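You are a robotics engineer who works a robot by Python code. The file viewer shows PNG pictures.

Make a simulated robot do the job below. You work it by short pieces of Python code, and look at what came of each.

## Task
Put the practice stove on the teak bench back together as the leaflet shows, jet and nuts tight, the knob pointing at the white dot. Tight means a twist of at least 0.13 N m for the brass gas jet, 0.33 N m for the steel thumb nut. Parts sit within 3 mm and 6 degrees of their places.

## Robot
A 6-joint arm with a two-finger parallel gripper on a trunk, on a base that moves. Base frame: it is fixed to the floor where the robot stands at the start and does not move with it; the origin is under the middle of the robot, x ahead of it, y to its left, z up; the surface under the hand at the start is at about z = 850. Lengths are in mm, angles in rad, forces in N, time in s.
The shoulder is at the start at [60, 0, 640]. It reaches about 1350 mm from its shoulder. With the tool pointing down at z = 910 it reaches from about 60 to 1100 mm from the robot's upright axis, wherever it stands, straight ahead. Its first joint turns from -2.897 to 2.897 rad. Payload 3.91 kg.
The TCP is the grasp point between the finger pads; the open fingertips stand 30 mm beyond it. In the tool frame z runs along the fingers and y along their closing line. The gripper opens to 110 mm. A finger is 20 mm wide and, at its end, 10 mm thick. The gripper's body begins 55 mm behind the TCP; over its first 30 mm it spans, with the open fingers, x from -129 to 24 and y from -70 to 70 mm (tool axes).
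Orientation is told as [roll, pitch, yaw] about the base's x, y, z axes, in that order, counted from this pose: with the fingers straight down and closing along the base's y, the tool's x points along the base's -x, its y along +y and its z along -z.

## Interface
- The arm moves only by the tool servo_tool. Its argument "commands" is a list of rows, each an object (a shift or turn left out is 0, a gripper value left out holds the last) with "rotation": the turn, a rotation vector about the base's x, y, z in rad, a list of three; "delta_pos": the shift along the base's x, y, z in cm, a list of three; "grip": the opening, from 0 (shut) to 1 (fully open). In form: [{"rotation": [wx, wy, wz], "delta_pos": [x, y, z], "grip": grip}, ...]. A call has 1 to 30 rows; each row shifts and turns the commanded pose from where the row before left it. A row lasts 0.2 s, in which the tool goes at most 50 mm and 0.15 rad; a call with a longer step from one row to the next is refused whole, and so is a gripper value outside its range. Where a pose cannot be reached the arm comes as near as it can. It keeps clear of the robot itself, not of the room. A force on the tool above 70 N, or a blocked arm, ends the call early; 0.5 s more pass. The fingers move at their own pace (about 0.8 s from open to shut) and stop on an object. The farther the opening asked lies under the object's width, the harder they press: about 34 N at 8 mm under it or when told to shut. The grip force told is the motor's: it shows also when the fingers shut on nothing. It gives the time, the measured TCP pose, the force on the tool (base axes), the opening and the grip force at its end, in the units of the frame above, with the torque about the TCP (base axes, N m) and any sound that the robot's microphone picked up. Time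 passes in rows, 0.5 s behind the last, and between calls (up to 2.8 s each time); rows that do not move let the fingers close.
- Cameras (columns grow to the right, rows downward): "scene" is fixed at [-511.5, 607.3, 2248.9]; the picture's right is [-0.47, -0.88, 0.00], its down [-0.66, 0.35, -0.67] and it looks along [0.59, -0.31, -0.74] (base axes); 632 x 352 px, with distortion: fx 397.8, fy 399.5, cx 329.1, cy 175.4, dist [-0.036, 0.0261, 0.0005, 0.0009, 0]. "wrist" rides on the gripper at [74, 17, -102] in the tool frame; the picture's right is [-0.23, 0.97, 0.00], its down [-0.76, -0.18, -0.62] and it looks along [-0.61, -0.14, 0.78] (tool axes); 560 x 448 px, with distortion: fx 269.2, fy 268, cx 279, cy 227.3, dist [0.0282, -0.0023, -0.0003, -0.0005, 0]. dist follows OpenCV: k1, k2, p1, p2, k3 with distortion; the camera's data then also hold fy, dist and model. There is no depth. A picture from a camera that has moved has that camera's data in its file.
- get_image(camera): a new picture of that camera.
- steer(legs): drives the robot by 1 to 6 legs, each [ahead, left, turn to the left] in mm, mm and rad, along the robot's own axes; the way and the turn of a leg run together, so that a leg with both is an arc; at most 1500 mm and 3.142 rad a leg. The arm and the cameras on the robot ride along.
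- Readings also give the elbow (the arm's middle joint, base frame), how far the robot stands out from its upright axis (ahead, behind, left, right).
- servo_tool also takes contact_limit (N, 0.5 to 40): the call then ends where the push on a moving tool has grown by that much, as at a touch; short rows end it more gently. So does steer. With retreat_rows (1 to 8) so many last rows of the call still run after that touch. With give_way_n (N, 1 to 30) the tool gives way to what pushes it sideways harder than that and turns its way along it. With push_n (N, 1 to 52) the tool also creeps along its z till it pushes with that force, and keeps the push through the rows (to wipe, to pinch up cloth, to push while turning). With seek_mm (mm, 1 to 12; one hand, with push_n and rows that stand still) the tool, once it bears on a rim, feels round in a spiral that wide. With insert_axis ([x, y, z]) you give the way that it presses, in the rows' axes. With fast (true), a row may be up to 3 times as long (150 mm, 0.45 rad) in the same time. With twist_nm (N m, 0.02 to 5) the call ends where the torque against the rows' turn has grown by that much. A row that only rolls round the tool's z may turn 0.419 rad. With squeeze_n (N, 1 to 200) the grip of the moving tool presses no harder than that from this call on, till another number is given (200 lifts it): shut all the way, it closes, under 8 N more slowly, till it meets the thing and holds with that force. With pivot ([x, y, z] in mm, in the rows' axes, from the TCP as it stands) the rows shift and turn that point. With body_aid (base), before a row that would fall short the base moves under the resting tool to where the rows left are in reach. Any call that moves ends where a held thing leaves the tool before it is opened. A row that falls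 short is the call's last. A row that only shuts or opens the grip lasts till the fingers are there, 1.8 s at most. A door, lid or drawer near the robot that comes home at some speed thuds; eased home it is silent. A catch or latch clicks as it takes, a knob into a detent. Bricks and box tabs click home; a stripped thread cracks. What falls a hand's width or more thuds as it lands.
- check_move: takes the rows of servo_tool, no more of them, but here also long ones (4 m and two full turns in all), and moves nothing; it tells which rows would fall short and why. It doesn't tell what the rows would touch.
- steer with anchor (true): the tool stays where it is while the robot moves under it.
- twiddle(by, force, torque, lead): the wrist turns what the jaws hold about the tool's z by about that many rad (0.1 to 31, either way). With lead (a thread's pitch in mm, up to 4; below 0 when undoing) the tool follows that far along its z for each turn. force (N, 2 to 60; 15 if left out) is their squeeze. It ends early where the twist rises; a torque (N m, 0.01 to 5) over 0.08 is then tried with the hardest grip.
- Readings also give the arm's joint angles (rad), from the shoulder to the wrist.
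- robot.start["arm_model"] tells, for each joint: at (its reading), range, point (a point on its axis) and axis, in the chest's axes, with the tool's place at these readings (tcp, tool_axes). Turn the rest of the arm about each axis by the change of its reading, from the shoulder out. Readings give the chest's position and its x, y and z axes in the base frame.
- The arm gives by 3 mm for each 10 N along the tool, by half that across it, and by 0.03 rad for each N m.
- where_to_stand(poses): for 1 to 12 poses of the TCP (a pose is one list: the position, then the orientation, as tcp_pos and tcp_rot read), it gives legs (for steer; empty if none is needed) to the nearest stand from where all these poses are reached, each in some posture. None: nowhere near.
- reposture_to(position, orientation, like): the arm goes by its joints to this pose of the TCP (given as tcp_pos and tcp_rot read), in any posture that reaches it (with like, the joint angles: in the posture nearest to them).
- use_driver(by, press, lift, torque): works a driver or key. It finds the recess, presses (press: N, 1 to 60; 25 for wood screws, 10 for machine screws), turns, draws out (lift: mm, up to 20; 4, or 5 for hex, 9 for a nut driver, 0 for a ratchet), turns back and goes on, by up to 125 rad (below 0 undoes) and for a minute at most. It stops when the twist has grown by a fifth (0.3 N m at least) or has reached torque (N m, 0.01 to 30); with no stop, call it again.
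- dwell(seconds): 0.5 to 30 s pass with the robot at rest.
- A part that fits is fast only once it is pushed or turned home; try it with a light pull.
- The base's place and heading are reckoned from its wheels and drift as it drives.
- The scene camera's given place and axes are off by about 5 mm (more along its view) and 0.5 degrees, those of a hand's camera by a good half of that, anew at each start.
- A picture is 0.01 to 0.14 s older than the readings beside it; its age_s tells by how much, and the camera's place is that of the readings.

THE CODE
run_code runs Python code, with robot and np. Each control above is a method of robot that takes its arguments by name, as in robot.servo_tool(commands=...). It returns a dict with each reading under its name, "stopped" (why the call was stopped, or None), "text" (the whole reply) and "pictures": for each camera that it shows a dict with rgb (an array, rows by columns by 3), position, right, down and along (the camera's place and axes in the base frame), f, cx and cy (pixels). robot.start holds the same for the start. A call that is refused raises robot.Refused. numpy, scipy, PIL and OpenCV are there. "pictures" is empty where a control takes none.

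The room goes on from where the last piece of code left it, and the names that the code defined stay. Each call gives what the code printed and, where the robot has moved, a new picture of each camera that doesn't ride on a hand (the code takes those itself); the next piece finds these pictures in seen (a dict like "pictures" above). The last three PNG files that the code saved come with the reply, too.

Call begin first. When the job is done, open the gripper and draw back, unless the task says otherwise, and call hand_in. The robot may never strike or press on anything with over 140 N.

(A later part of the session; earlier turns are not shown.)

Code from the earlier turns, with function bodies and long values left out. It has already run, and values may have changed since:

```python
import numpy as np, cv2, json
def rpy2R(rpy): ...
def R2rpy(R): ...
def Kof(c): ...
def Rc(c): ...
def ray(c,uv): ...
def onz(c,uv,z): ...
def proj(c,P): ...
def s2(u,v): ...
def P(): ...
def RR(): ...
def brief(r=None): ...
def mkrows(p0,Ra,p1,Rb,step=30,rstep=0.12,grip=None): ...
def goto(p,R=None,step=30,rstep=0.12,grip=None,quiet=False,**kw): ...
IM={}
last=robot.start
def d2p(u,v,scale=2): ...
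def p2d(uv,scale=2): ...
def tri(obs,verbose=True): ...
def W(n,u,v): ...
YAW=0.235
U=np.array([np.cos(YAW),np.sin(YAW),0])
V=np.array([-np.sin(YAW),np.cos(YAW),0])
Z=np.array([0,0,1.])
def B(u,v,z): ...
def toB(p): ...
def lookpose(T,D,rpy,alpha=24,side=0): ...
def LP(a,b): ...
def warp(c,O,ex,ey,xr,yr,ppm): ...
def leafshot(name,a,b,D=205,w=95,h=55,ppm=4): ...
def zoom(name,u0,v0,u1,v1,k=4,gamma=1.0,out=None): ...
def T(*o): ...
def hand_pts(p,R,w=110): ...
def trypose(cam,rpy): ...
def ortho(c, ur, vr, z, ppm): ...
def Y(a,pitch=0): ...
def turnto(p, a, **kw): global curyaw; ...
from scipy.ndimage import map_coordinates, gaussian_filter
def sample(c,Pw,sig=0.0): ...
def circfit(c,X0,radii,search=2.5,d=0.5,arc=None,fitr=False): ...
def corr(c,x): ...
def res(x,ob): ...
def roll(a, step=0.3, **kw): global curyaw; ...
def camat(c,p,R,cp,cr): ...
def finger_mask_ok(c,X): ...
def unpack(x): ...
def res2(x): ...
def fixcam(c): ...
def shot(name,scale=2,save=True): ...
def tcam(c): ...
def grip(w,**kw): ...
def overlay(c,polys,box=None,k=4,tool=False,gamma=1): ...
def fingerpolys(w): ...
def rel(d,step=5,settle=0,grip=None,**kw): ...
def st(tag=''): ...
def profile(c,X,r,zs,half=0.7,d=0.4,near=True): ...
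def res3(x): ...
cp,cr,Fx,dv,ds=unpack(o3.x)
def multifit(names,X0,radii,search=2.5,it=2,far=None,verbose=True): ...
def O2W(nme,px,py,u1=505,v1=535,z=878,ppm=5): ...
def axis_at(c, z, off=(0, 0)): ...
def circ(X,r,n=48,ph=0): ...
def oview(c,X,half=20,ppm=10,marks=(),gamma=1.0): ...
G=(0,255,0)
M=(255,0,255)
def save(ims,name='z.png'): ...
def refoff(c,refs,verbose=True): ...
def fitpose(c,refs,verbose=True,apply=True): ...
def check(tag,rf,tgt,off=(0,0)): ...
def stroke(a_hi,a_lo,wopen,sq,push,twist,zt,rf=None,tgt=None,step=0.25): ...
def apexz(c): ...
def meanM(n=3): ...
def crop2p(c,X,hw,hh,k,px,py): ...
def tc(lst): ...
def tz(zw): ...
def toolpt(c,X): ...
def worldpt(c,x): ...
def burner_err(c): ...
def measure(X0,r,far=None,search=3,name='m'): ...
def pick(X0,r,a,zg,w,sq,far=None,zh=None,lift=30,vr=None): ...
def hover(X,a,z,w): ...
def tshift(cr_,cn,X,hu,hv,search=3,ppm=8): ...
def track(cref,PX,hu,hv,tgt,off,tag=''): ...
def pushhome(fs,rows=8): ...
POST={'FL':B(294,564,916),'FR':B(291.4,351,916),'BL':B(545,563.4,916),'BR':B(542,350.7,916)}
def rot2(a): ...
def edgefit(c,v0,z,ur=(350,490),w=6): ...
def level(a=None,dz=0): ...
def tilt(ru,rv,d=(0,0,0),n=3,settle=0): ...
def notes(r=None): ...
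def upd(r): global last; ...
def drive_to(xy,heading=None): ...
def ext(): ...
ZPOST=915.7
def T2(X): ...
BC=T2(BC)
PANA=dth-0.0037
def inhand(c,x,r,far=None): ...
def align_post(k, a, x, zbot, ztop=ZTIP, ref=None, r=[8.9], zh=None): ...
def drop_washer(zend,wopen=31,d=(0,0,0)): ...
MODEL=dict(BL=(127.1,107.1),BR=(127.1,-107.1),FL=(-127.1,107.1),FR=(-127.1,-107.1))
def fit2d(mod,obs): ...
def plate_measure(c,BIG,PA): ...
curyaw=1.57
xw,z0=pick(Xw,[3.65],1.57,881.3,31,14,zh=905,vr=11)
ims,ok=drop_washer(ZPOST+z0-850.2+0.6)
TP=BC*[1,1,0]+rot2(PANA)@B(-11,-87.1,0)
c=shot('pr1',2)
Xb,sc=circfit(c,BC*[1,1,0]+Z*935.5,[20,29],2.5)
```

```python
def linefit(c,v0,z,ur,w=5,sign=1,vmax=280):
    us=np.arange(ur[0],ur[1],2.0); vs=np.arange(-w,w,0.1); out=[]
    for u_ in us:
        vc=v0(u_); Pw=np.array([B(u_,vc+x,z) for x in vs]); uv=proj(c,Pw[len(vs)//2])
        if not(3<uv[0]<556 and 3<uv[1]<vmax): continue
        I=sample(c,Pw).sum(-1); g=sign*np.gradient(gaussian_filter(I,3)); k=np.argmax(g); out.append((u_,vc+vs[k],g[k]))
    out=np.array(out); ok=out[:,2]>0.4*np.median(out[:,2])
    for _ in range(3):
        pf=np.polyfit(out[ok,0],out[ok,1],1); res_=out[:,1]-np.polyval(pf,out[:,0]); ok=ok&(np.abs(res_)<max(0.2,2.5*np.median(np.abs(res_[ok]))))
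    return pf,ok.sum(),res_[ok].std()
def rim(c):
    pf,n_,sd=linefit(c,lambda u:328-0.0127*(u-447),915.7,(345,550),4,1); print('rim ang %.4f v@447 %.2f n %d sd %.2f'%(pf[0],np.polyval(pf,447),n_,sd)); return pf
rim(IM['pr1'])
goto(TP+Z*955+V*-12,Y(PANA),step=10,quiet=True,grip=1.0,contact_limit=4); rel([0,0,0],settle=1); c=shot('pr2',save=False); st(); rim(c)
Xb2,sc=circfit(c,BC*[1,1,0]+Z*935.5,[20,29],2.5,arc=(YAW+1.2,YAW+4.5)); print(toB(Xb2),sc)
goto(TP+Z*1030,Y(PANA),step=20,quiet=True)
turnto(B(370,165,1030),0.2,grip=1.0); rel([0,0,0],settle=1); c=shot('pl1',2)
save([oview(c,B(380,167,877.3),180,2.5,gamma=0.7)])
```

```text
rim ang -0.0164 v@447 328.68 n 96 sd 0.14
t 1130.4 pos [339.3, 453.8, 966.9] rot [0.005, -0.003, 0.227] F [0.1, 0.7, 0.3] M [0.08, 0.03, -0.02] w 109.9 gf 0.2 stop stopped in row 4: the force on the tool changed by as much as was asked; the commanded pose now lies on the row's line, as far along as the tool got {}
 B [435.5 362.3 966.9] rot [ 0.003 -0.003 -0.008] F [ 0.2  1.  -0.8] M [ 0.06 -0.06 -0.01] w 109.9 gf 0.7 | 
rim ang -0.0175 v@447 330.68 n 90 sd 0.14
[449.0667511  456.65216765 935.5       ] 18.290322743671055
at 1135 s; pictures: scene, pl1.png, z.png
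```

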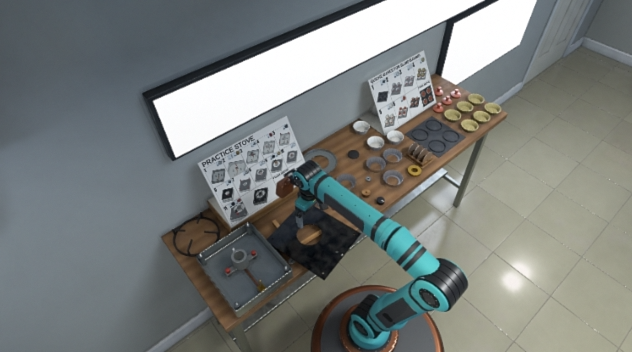

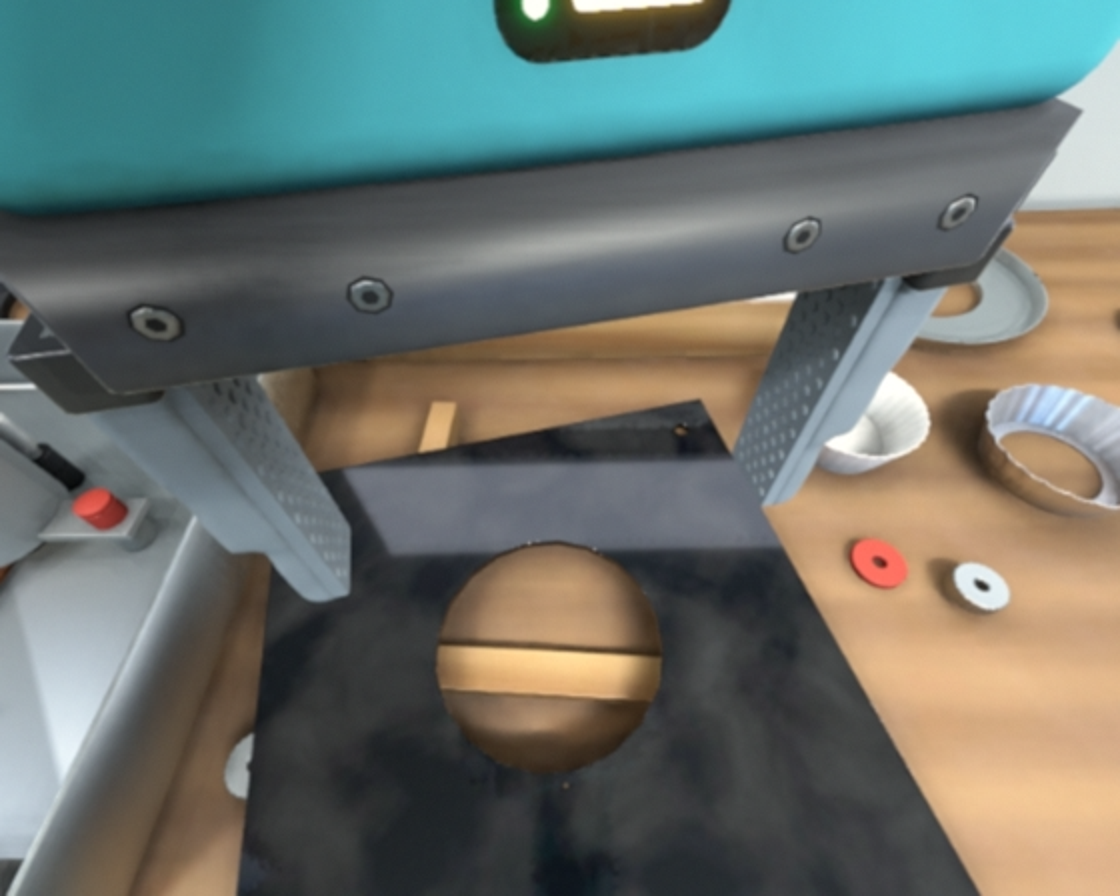

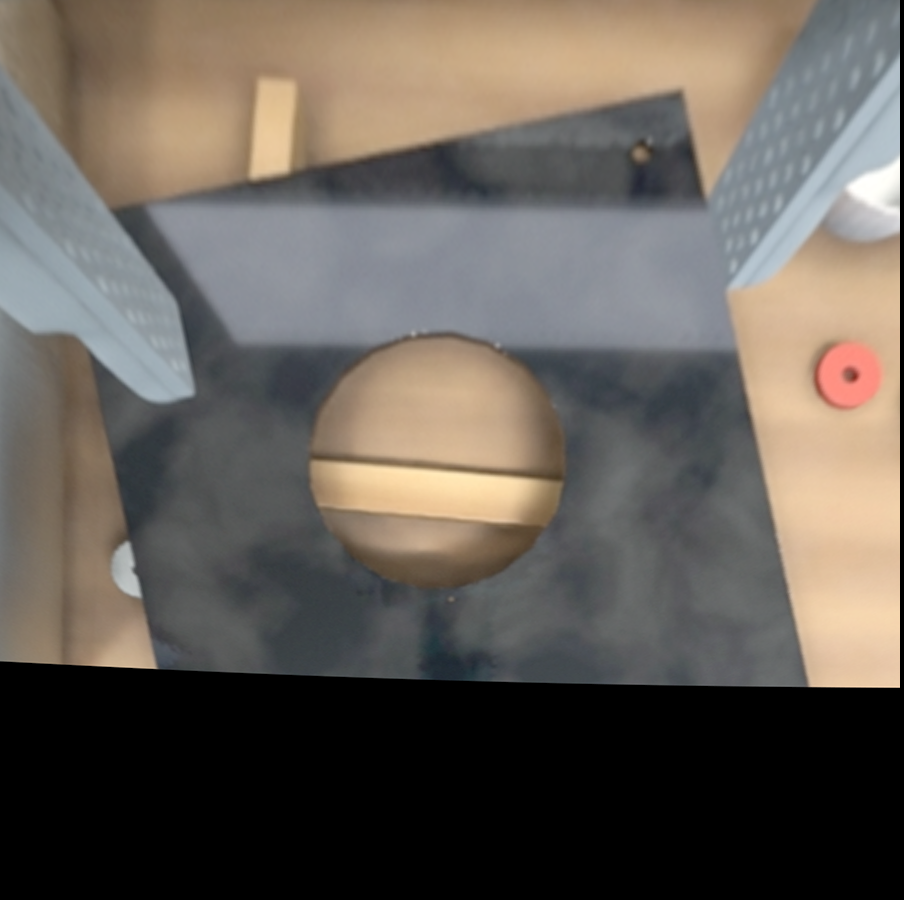

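```python
turnto(TP+Z*1030,PANA,grip=92/110); goto(TP+Z*985,Y(PANA),step=15,quiet=True); rel([0,0,0],settle=1); c=shot('pr3',save=False); st(); rim(c)
Xb3,sc=circfit(c,BC*[1,1,0]+Z*935.5,[20,29],3.5); print(toB(Xb3),sc)
Xw3,sc=circfit(c,POST['BR']+Z*5,[11],3.5); print(toB(Xw3),sc); Xw1,sc=circfit(IM['pr1'],POST['BR']+Z*5,[11],3.5); print(toB(Xw1),sc)
save([oview(IM[n],B(450,400,915.7),130,2.5,marks=[(circ(Xb,29),M),(circ(POST['BR']+Z*5,11),G)]) for n in ['pr1','pr2','pr3']])
```

```text
B [434.7 366.8 983.6] rot [-0.002  0.002 -0.012] F [-0.3 -0.4  0.8] M [ 0.01 -0.01  0.  ] w 92.0 gf 0.1 | 
rim ang -0.0161 v@447 329.25 n 101 sd 0.16
[448.04961506 454.53384119 935.5       ] 13.683827514835254
[549.19111592 344.31014339 920.7       ] 3.023739392892393
[549.09270699 344.20612597 920.7       ] 3.76608373719717
at 1139 s; pictures: scene, z.png
```

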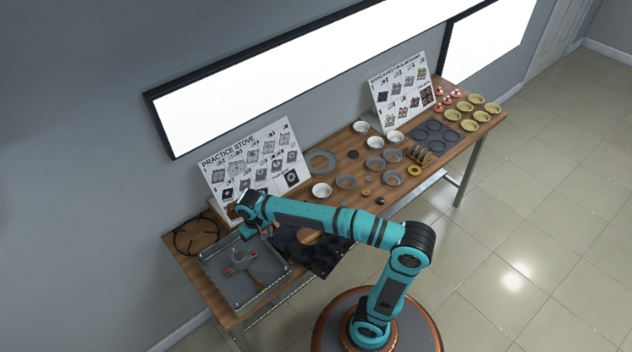

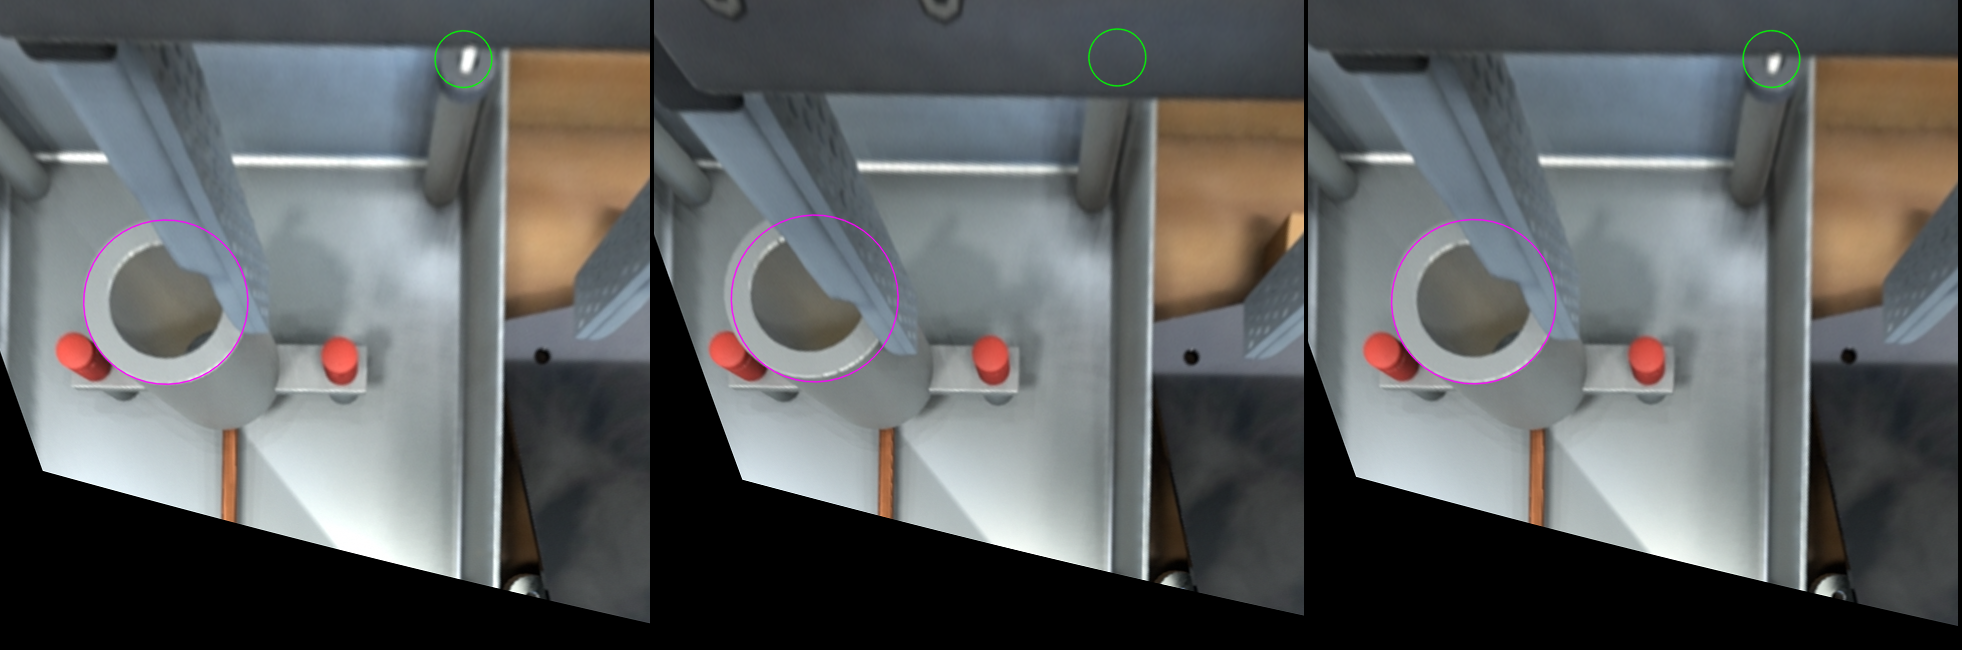

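```python
BIG,PA,dist=plate_measure(IM['pl1'],B(376.5,172,877.3),0.205)
G0=BIG*[1,1,0]+rot2(PA)@B(-11,-87.1,0)
goto(TP+Z*1030,Y(PANA),step=20,quiet=True)
turnto(G0+Z*1030,PA,grip=92/110); goto(G0+Z*925,Y(PA),step=20,quiet=True); rel([0,0,0],settle=1); c=shot('pl2',2); st()
BIG,PA,dist=plate_measure(c,BIG,PA)
def foot(G0,PA,w,z):
    out=[]
    for s in(1,-1):
        out.append(np.array([G0*[1,1,0]+rot2(PA)@B(a,s*b,0)+Z*z for a,b in[(-10,w/2),(10,w/2),(10,w/2+10),(-10,w/2+10)]]))
    return out
G0=BIG*[1,1,0]+rot2(PA)@B(-11,-87.1,0)
save([oview(IM[n],B(375,130,870),80,5,gamma=0.7,marks=[(f,G) for f in foot(G0,PA,92,870)]) for n in['pl1','pl2']])
```

```text
hole [376.34 172.34 877.3 ] sc 4.0 edge ang 0.2087 dist 126.77 n 53 sd 0.13
 B [384.1  85.3 925.4] rot [-0.001  0.     0.213] F [-0.5 -0.1  0. ] M [-0.03  0.01  0.06] w 92.0 gf 0.0 | 
  hole [376.01 170.97 877.3 ] sc 5.1 edge ang 0.2097 dist 127.18 n 49 sd 0.06
at 1145 s; pictures: scene, pl2.png, z.png
```

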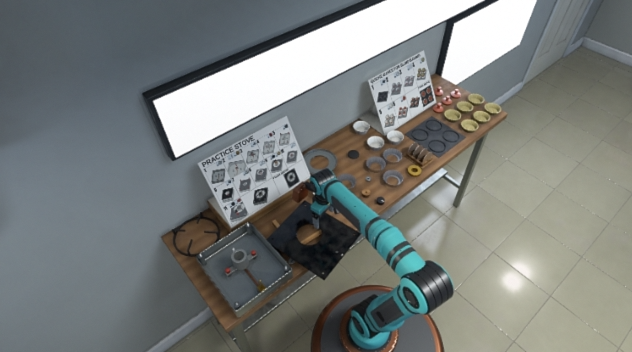

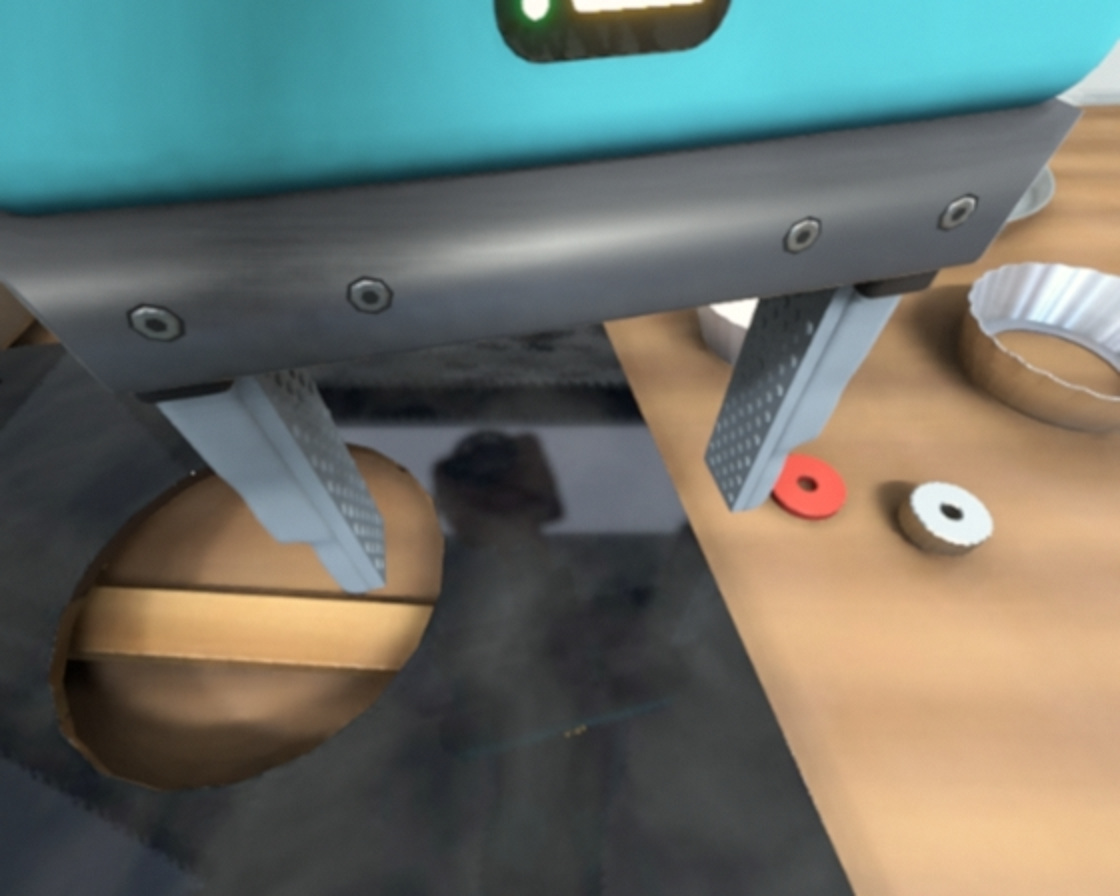

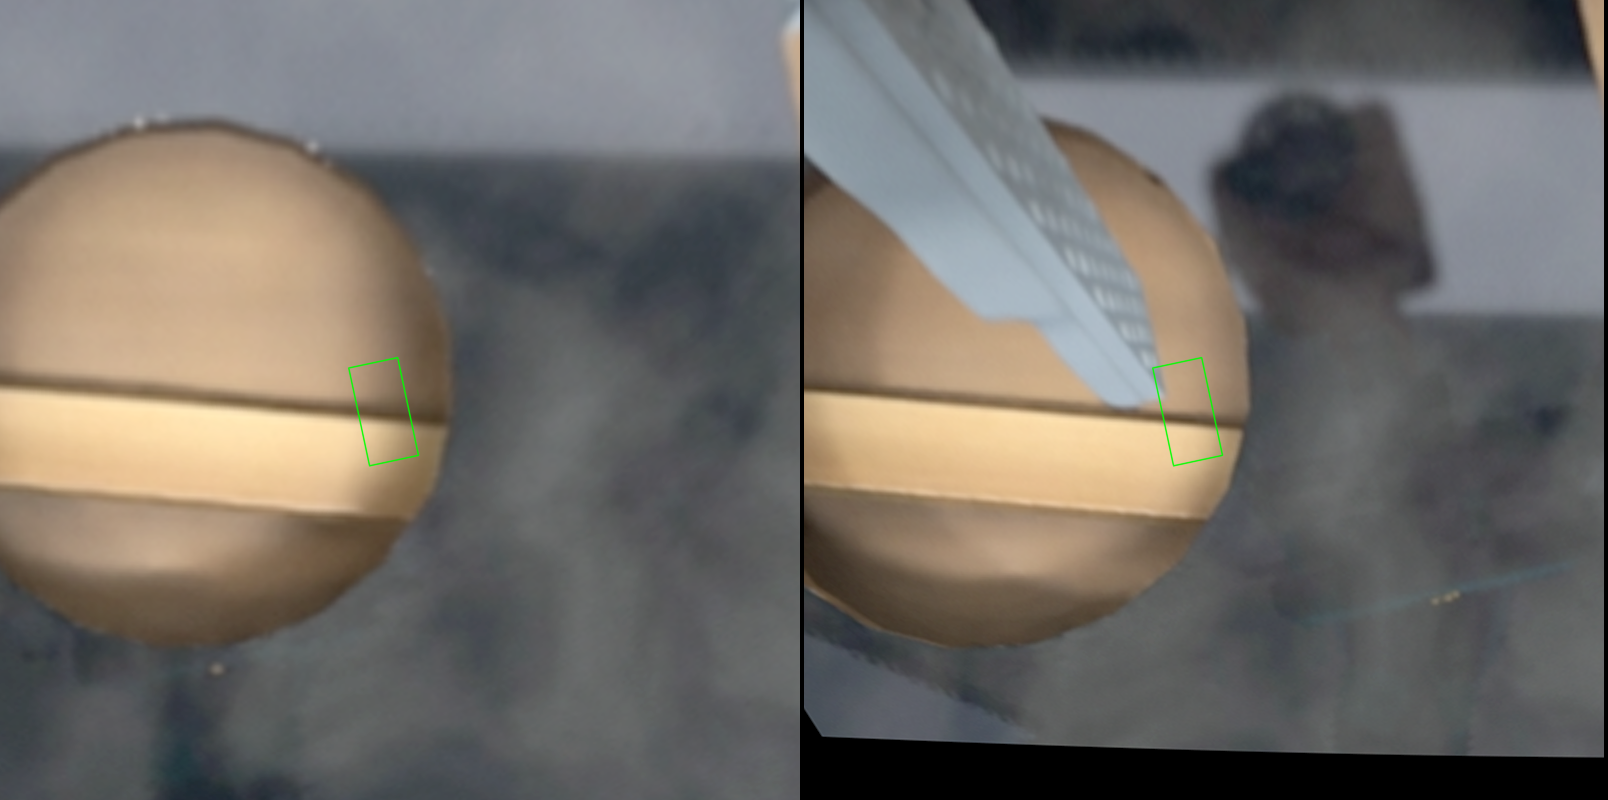

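```python
e=axis_at(c,877.3)-(G0+Z*877.3); print(toB(e))
rel(-e*0.9+Z*(908-c['p'][2]),step=5,settle=1,contact_limit=3); c=shot('m',save=False); BIG,PA,dist=plate_measure(c,BIG,PA)
G0=BIG*[1,1,0]+rot2(PA)@B(-11,-87.1,0); e=axis_at(c,877.3)-(G0+Z*877.3); print(toB(e))
rel(-e*0.8+Z*(898.6-c['p'][2]),step=2.5,settle=1,contact_limit=3); st('at')
c=shot('pl3',2); BIG,PA,dist=plate_measure(c,BIG,PA); print(toolpt(c,BIG), toB(c['p']))
```

```text
[0.1363038  1.91485669 0.        ]
  hole [375.37 170.84 877.3 ] sc 5.3 edge ang 0.2091 dist 127.04 n 55 sd 0.07
[0.44688988 0.09386927 0.        ]
at B [383.9  83.4 899.4] rot [-0.001  0.     0.213] F [ 0.2  1.1 -0.3] M [0. 0. 0.] w 92.0 gf 0.1 | 
  hole [375.91 170.38 877.3 ] sc 4.4 edge ang 0.2087 dist 126.87 n 54 sd 0.07
[-10.40509617  87.30196093  20.74370885] [384.17727938  82.900523   898.25193732]
at 1148 s; pictures: scene, pl3.png
```

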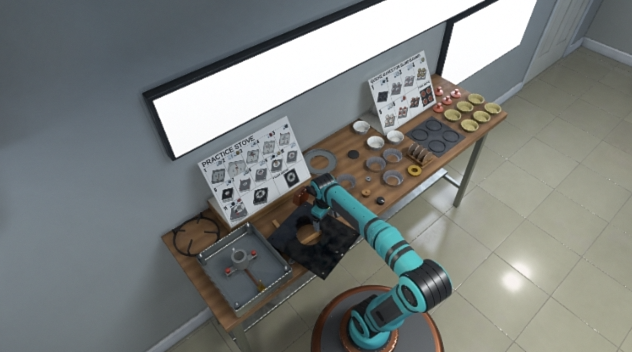

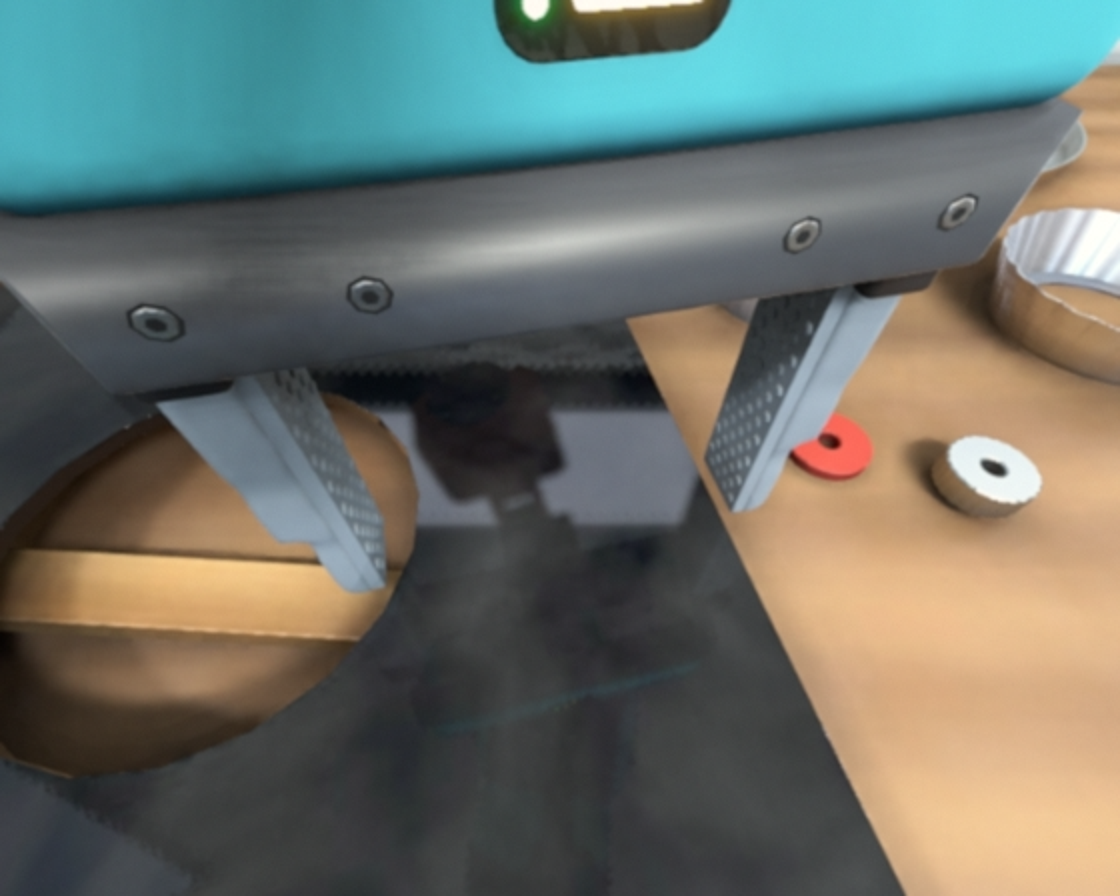

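```python
def nomcam(c,p,R):
    d={k:v for k,v in c.items()}; d['p']=np.asarray(p,float); d['Rm']=R; d['position']=d['p']+R@cp; d['right'],d['down'],d['along']=cr@R.T; return d
def plate_inhand(c,zp=21.0):
    d=nomcam(c,B(0,0,zp),Y(0)); X,sc,r=circfit(d,B(10.5,87.3,0),[51.5],2.5,arc=(YAW+1.9,YAW+5.0),fitr=True)
    X,sc=circfit(d,X,[51.5],1,arc=(YAW+1.9,YAW+5.0)); b=toB(X)
    pf,n_,sd=linefit(d,lambda u:-39.7,0,(-70,70),5,-1); print('  inhand hole',b[:2].round(2),'r %.2f sc %.1f'%(r,sc),'edge ang %.4f v0 %.2f n %d sd %.2f'%(pf[0],pf[1],n_,sd)); return b,pf,d,X
plate_inhand(c)
grip(84,squeeze_n=200); grip(0,squeeze_n=200); rel([0,0,0],settle=2); st('grip'); c=shot('pg0',save=False); b0,pf0,d,Xh=plate_inhand(c); print(toB(c['p']))
def tilt_t(rx,d=(0,0,0),n=3,settle=0,**kw):
    ax=rot2(curyaw)@U; w=ax*rx
    return upd(robot.servo_tool(commands=[{'rotation':(w/n).tolist(),'delta_pos':(np.asarray(d,float)/n/10).tolist()}]*n+[{'delta_pos':[0,0,0]}]*settle,**kw))
curyaw=PA
tilt_t(0.018,(0,0,10),n=5,settle=2); st('lift'); c=shot('pg1',2); b1,pf1,d,Xh=plate_inhand(c)
```

```text
inhand hole [10.7  87.07] r 51.43 sc 4.9 edge ang -0.0036 v0 -39.47 n 52 sd 0.07
grip B [383.8  83.4 899.4] rot [-0.003 -0.001  0.208] F [1.5 0.9 0.4] M [-0.18 -0.09 -0.16] w 79.0 gf 33.1 | 
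  inhand hole [ 9.84 87.91] r 50.60 sc 5.5 edge ang 0.0072 v0 -38.66 n 47 sd 0.07
[383.80342606  82.63949904 899.1702438 ]
lift B [384.2  82.3 909. ] rot [0.012 0.001 0.211] F [ 0.2 -0.5 -8.1] M [-0.67 -0.26  0.01] w 78.5 gf 32.7 | 
  inhand hole [ 8.99 88.13] r 51.27 sc 5.4 edge ang 0.0107 v0 -38.53 n 50 sd 0.08
at 1153 s; pictures: scene, pg1.png
```

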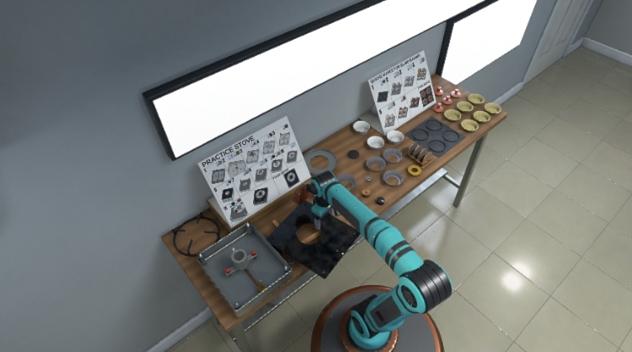

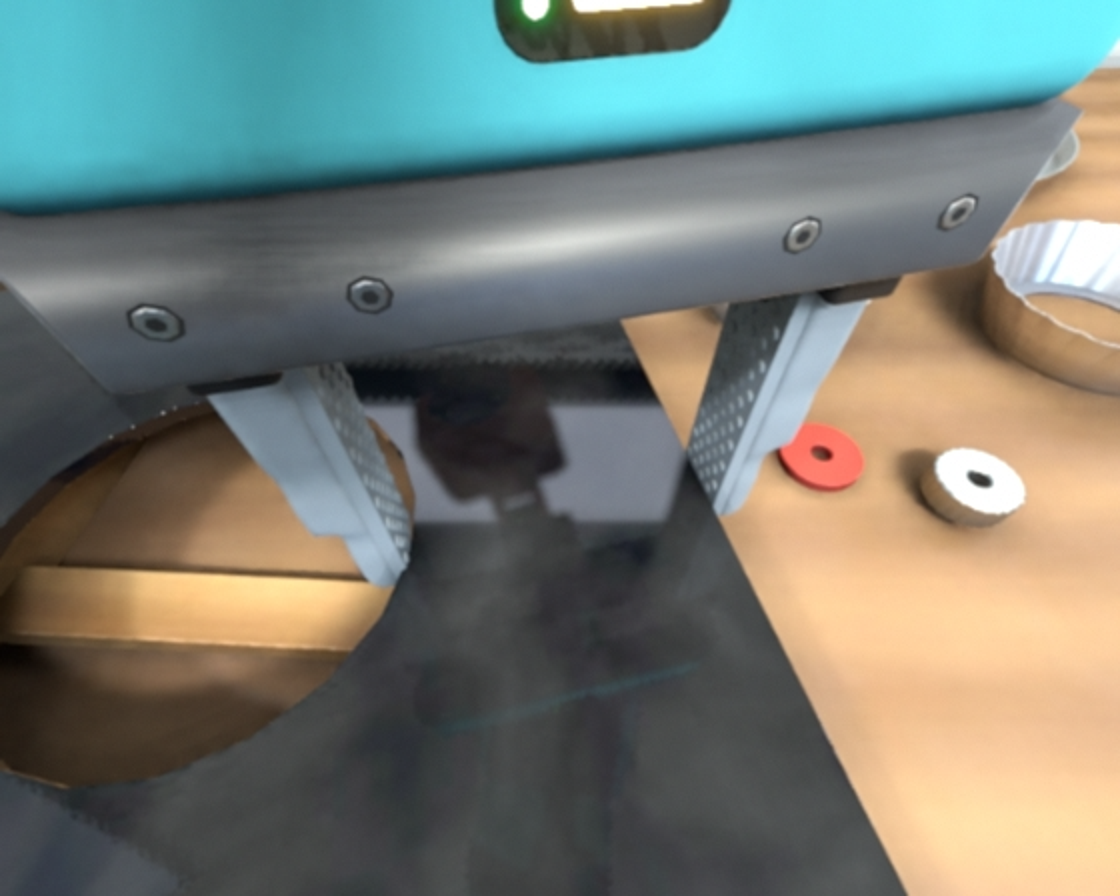

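```python
print([k for k in last if k not in('pictures','text')]); print(toB(np.array(last['elbow'])))
rel([0,0,40],step=8,settle=1); st(); print(toB(np.array(last['elbow'])))
rel(U*25+Z*55,step=8,settle=1); st(); print(toB(np.array(last['elbow'])))
c=shot('pg2',2); b1,pf1,d,Xh=plate_inhand(c)
```

```text
['stopped', 'clock', 'tcp_pos', 'tcp_rot', 'force', 'mean force', 'moment', 'width', 'gripper_force', 'joint angles', 'elbow', "joints allow a turn about the tool's z of", 'robot x, y, heading', 'stands out', 'chest position', 'chest axes']
[-151.93303085  170.25614273 1207.7       ]
 B [383.6  82.9 949.1] rot [0.012 0.001 0.211] F [-0.2  0.4 -8. ] M [-0.67 -0.29 -0.03] w 78.5 gf 33.1 | 
[-158.60503969  172.88184227 1207.8       ]
 B [ 408.1   84.2 1003.8] rot [0.012 0.001 0.211] F [ 0.4  0.5 -8.4] M [-0.71 -0.24  0.03] w 78.5 gf 32.8 | 
[-132.70604657  168.53188186 1212.4       ]
  inhand hole [ 9.29 87.95] r 51.22 sc 6.7 edge ang 0.0078 v0 -38.65 n 35 sd 0.07
at 1156 s; pictures: scene, pg2.png
```

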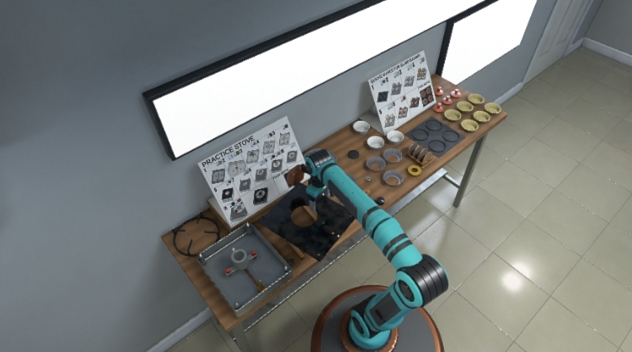

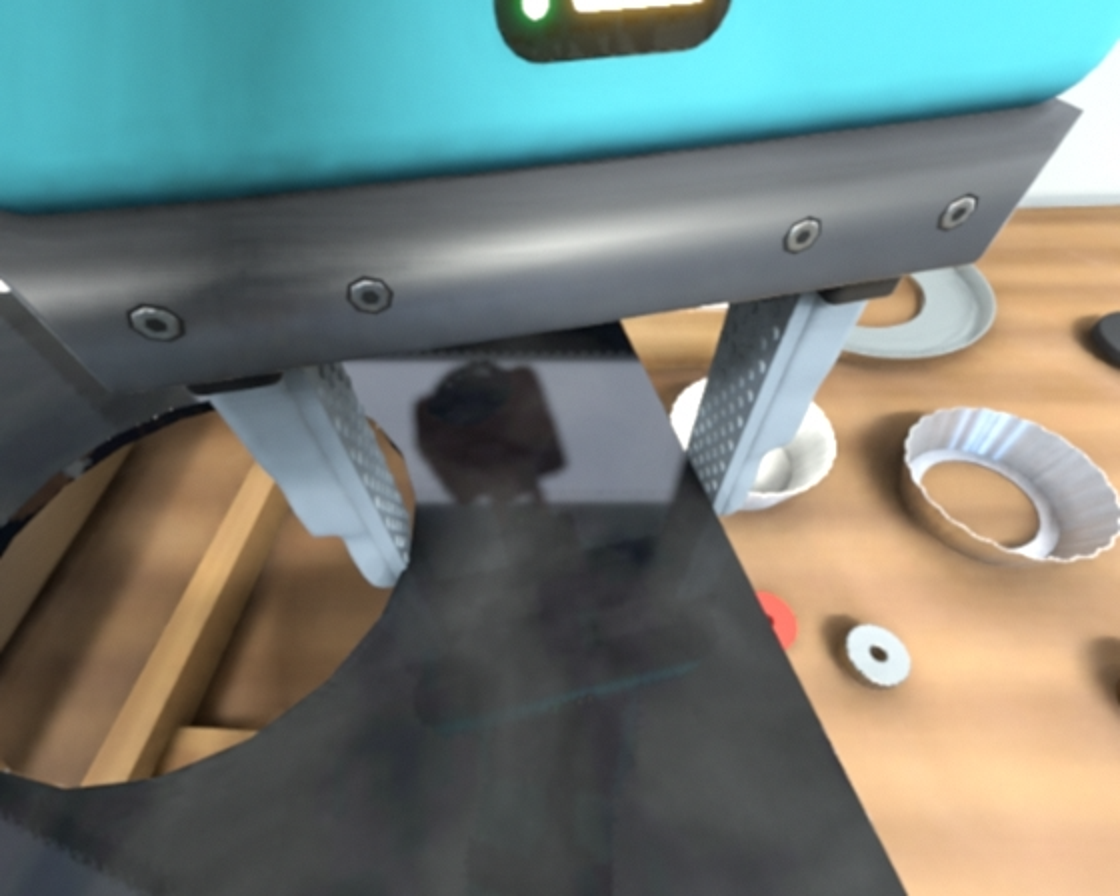

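```python
ay=-0.016-0.009
goto(TP+Z*1000+V*42+U*2,Y(ay),step=12,rstep=0.012,quiet=True); curyaw=ay; rel([0,0,0],settle=2); st()
c=shot('pg3',2); b1,pf1,d,Xh=plate_inhand(c); pr=rim(c)
def plate_world(c,b1,pf1,zp=21.0):
    H=worldpt(c,np.array([-b1[0],b1[1],zp])); dv=c['Rm']@np.array([-1,pf1[0],0]); a=np.arctan2(dv@V,dv@U); print('  plate hole',toB(H).round(2),'ang %.4f'%a); return H,a
H,a=plate_world(c,b1,pf1)
```

```text
B [ 438.6  411.7 1000.5] rot [ 0.002  0.002 -0.023] F [ 0.4  0.3 -8.5] M [-0.73 -0.1   0.  ] w 78.5 gf 32.6 | 
  inhand hole [ 9.49 87.89] r 50.83 sc 7.3 edge ang 0.0103 v0 -38.55 n 38 sd 0.07
rim ang -0.0196 v@447 330.29 n 62 sd 0.12
  plate hole [449.57 499.34 980.08] ang -0.0127
at 1163 s; pictures: scene, pg3.png
```

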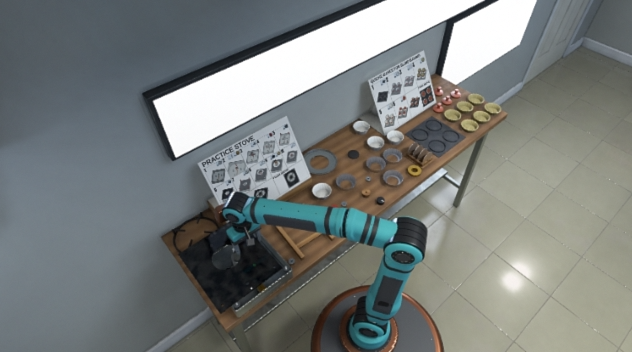

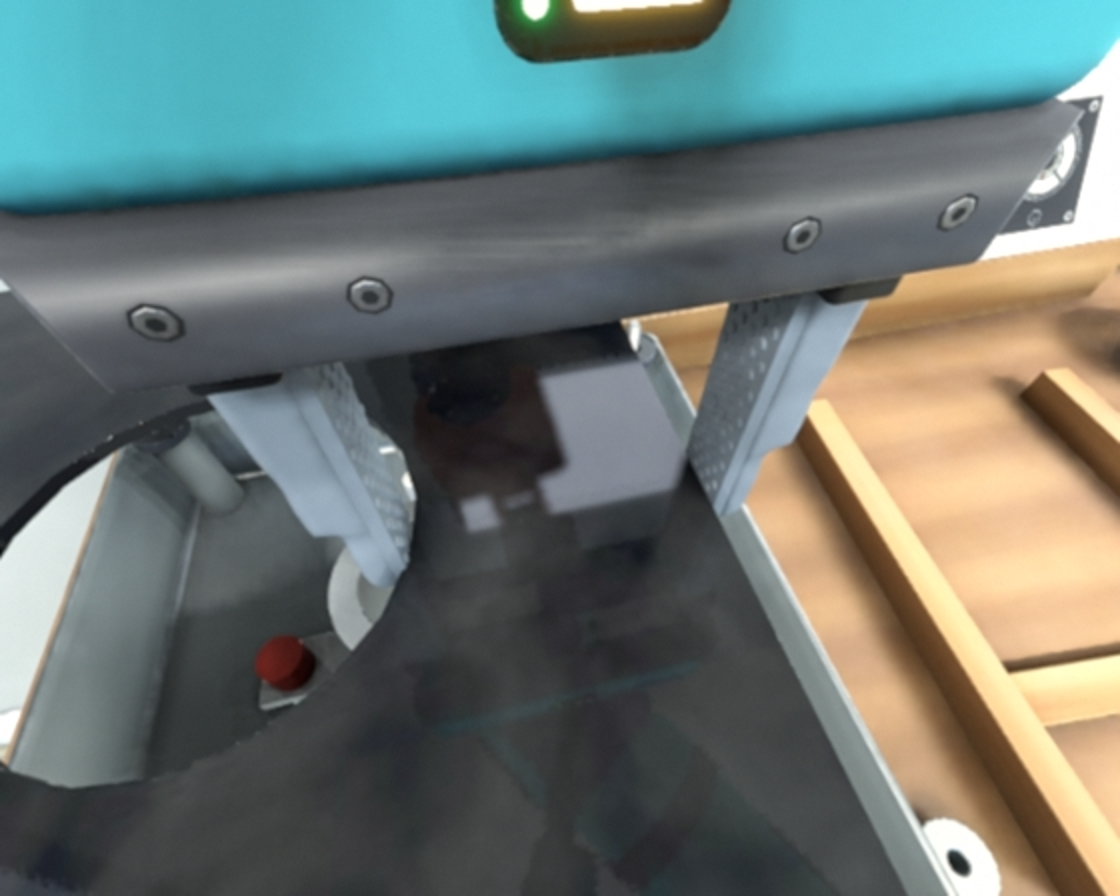

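```python
def linefit2(c,v0,z,us,w=5,sign=1,vmax=280):
    vs=np.arange(-w,w,0.1); out=[]
    for u_ in us:
        vc=v0(u_); Pw=np.array([B(u_,vc+x,z) for x in vs]); uv=proj(c,Pw[len(vs)//2])
        if not(3<uv[0]<556 and 3<uv[1]<vmax): continue
        I=sample(c,Pw).sum(-1); g=sign*np.gradient(gaussian_filter(I,3)); k=np.argmax(g); out.append((u_,vc+vs[k],g[k]))
    out=np.array(out); ok=out[:,2]>0.3*np.median(out[:,2])
    for _ in range(4):
        pf=np.polyfit(out[ok,0],out[ok,1],1); res_=out[:,1]-np.polyval(pf,out[:,0]); ok=(out[:,2]>0.3*np.median(out[:,2]))&(np.abs(res_)<max(0.2,3*np.median(np.abs(res_[ok]))))
    return pf,ok.sum(),res_[ok].std(),out
def pedge(c,zp=21.0):
    d=nomcam(c,B(0,0,zp),Y(0)); pf,n_,sd,out=linefit2(d,lambda u:-38.6,0,np.r_[np.arange(-75,-16,1.0),np.arange(22,75,1.0)],2,-1); return pf,n_,sd,out
for n in['pl3','pg0','pg1','pg2','pg3']:
    pf,n_,sd,out=pedge(IM[n]); print(n,pf.round(4),n_,round(sd,2),out[0,0],out[-1,0])
upd(robot.servo_tool(commands=[{'rotation':[0,0,-0.005/5],'delta_pos':((V*-14+Z*-24)/50).tolist()}]*5+[{'delta_pos':[0,0,0]}]*2,contact_limit=4)); st()
c=shot('pg4',2); b1,pf1,d,Xh=plate_inhand(c); pf1=pedge(c)[0]; pr=rim(c); H,a=plate_world(c,b1,pf1)
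```

```text
pl3 [-4.00000e-03 -3.94734e+01] 95 0.06 -75.0 58.0
pg0 [ 7.20000e-03 -3.86454e+01] 94 0.07 -75.0 58.0
pg1 [ 1.0800e-02 -3.8508e+01] 92 0.07 -75.0 58.0
pg2 [ 1.06000e-02 -3.85108e+01] 68 0.07 -75.0 58.0
pg3 [ 1.05000e-02 -3.85393e+01] 66 0.06 -75.0 58.0
 B [436.7 397.6 976.7] rot [ 0.004  0.003 -0.031] F [ 0.2 -0.  -8.1] M [-0.72 -0.06  0.02] w 78.5 gf 32.8 | 
  inhand hole [ 9.32 87.95] r 50.96 sc 5.5 edge ang 0.0367 v0 -41.91 n 59 sd 1.96
rim ang -0.0180 v@447 329.89 n 59 sd 0.09
  plate hole [449.01 483.53 956.17] ang -0.0210
at 1165 s; pictures: scene, pg4.png
```

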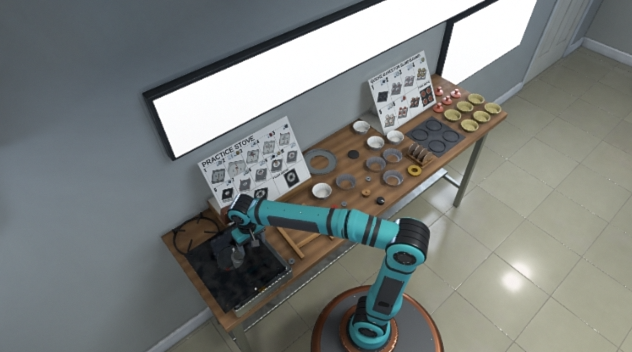

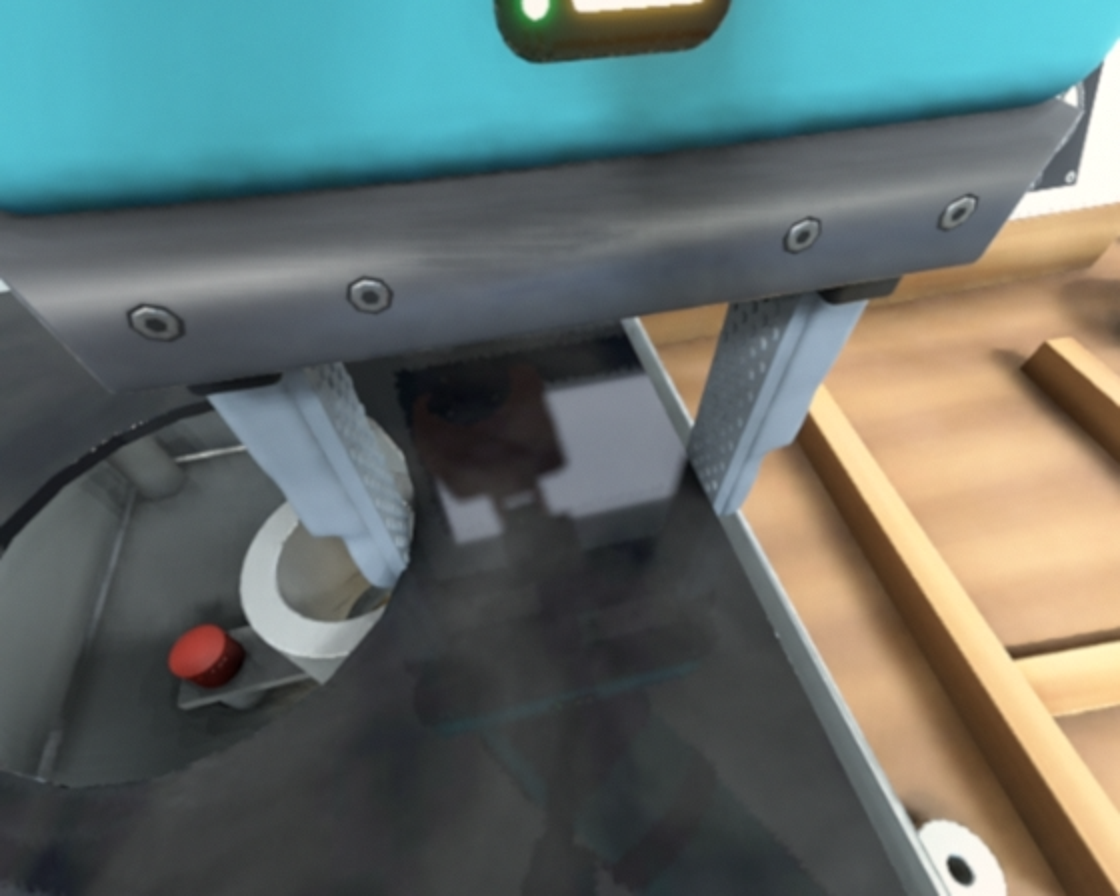

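```python
bH=np.array([9.3,88.0])
def palign(tag='',show=False):
    c=shot('m',save=False); d=nomcam(c,B(0,0,21),Y(0)); Xh,sch=circfit(d,B(*bH,0),[51.5],1,arc=(YAW+1.9,YAW+5.0))
    H=worldpt(c,np.array([-bH[0],bH[1],21.0])); 
    Xb,sc=circfit(c,B(447.8,454.6,935.5),[20,29],3.5,arc=(YAW+1.3,YAW+4.2))
    dv=c['Rm']@np.array([-1,0.0106,0]); a=np.arctan2(dv@V,dv@U)
    e=(H-Xb)*[1,1,0]; print(tag,'hole',toB(H).round(1),'burner',toB(Xb)[:2].round(1),'sc %.1f'%sc,'err',toB(e)[:2].round(2),'ang %.4f'%a,'inhand',toB(Xh)[:2].round(1),'z %.1f'%c['p'][2]); return c,e,H,Xb
rel(V*-28.5+U*-1,step=5,settle=2,contact_limit=4); st()
c,e,H,Xb=palign()
rel(-e*0.8+Z*-4,step=2,settle=2,contact_limit=3); st()
c,e,H,Xb=palign()
save([oview(c,Xb,70,6,marks=[(circ(Xb,29),M),(circ(Xb,20),M),(circ(H,51.5),G)],gamma=0.7)])
```

```text
B [437.7 368.7 976. ] rot [ 0.004  0.001 -0.031] F [ 0.1 -0.4 -8.8] M [-0.75 -0.08 -0.02] w 78.5 gf 32.5 | 
 hole [449.2 455.7 955.4] burner [448.2 455.1] sc 23.0 err [1.01 0.64] ang -0.0206 inhand [ 9.5 87.7] z 976.1
 B [435.5 368.1 973.8] rot [ 0.004  0.003 -0.031] F [-0.5 -0.3 -7.8] M [-0.72 -0.06  0.04] w 78.5 gf 32.5 | 
 hole [447.1 455.4 952.9] burner [447.8 456. ] sc 22.6 err [-0.67 -0.66] ang -0.0207 inhand [ 9.3 88. ] z 973.5
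at 1168 s; pictures: scene, z.png
```

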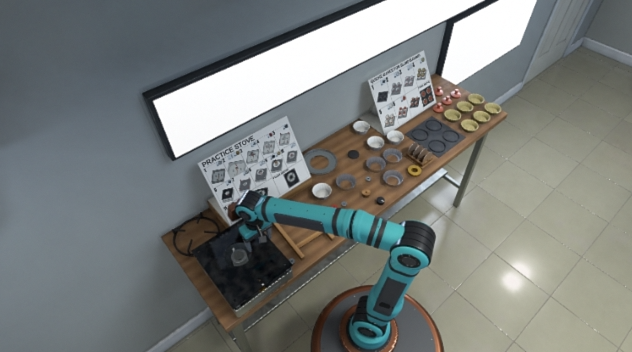

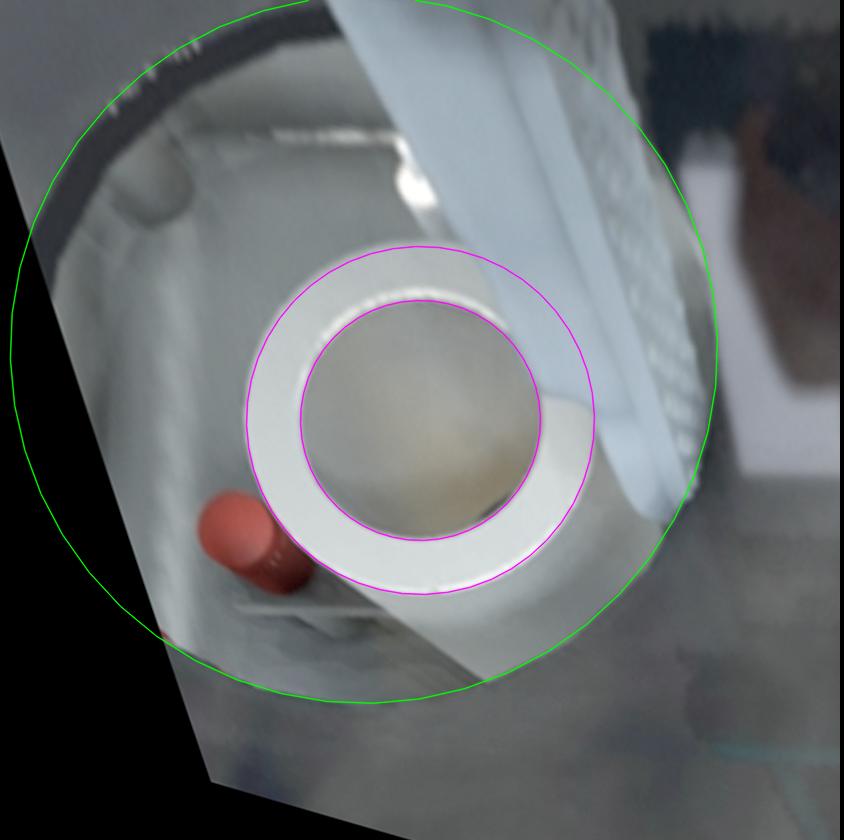

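```python
rel(-e*0.5+Z*(963.8-c['p'][2]),step=1.5,settle=2,contact_limit=2.5); st()
c,e,H,Xb=palign()
```

```text
B [435.3 368.1 964. ] rot [ 0.004  0.005 -0.033] F [ 0.7 -0.6 -8. ] M [-0.74  0.01 -0.02] w 78.5 gf 32.4 | 
 hole [446.9 455.6 943.4] burner [448.1 455.9] sc 22.6 err [-1.23 -0.3 ] ang -0.0218 inhand [ 9.  88.2] z 964.1
at 1170 s; pictures: scene
```

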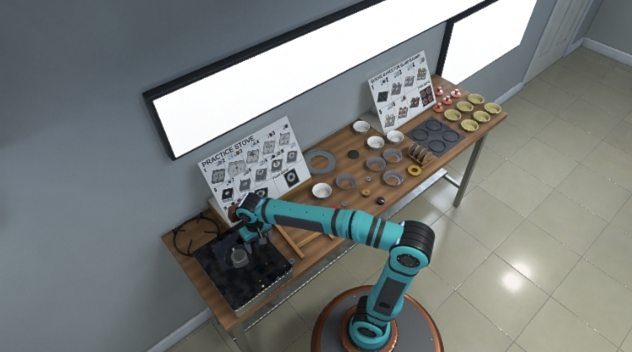

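```python
def meanFM(n=4):
    Fs=[];Ms=[]
    for i in range(n):
        upd(robot.dwell(seconds=0.5)); Ms.append(toB(np.array(last['moment']))); Fs.append(toB(np.array(last['force'])))
    print('  F',np.mean(Fs,0).round(2),'M',np.mean(Ms,0).round(3)); return np.mean(Fs,0),np.mean(Ms,0)
meanFM()
i0=overlay(IM['pg4'],[],(380,330,720,600),4,gamma=0.6); i1=overlay(c,[],(380,330,720,600),4,gamma=0.6)
rel(U*1.0+Z*-0.5,settle=2,contact_limit=3); st(); meanFM()
c,e,H,Xb=palign()
save([i0,i1])
```

```text
F [-0.27 -0.17 -7.57] M [-0.736  0.017 -0.022]
 B [436.4 367.5 964. ] rot [ 0.004  0.003 -0.031] F [-0.3 -0.7 -7.3] M [-0.74 -0.07  0.  ] w 78.5 gf 33.0 | stopped in row 2: the force on the tool changed by as much as was aske
  F [-0.45 -0.07 -7.93] M [-0.7   -0.059  0.01 ]
 hole [448.3 454.9 943.4] burner [448.8 455.4] sc 22.6 err [-0.55 -0.55] ang -0.0206 inhand [ 9.2 88.1] z 964.0
at 1175 s; pictures: scene, z.png
```

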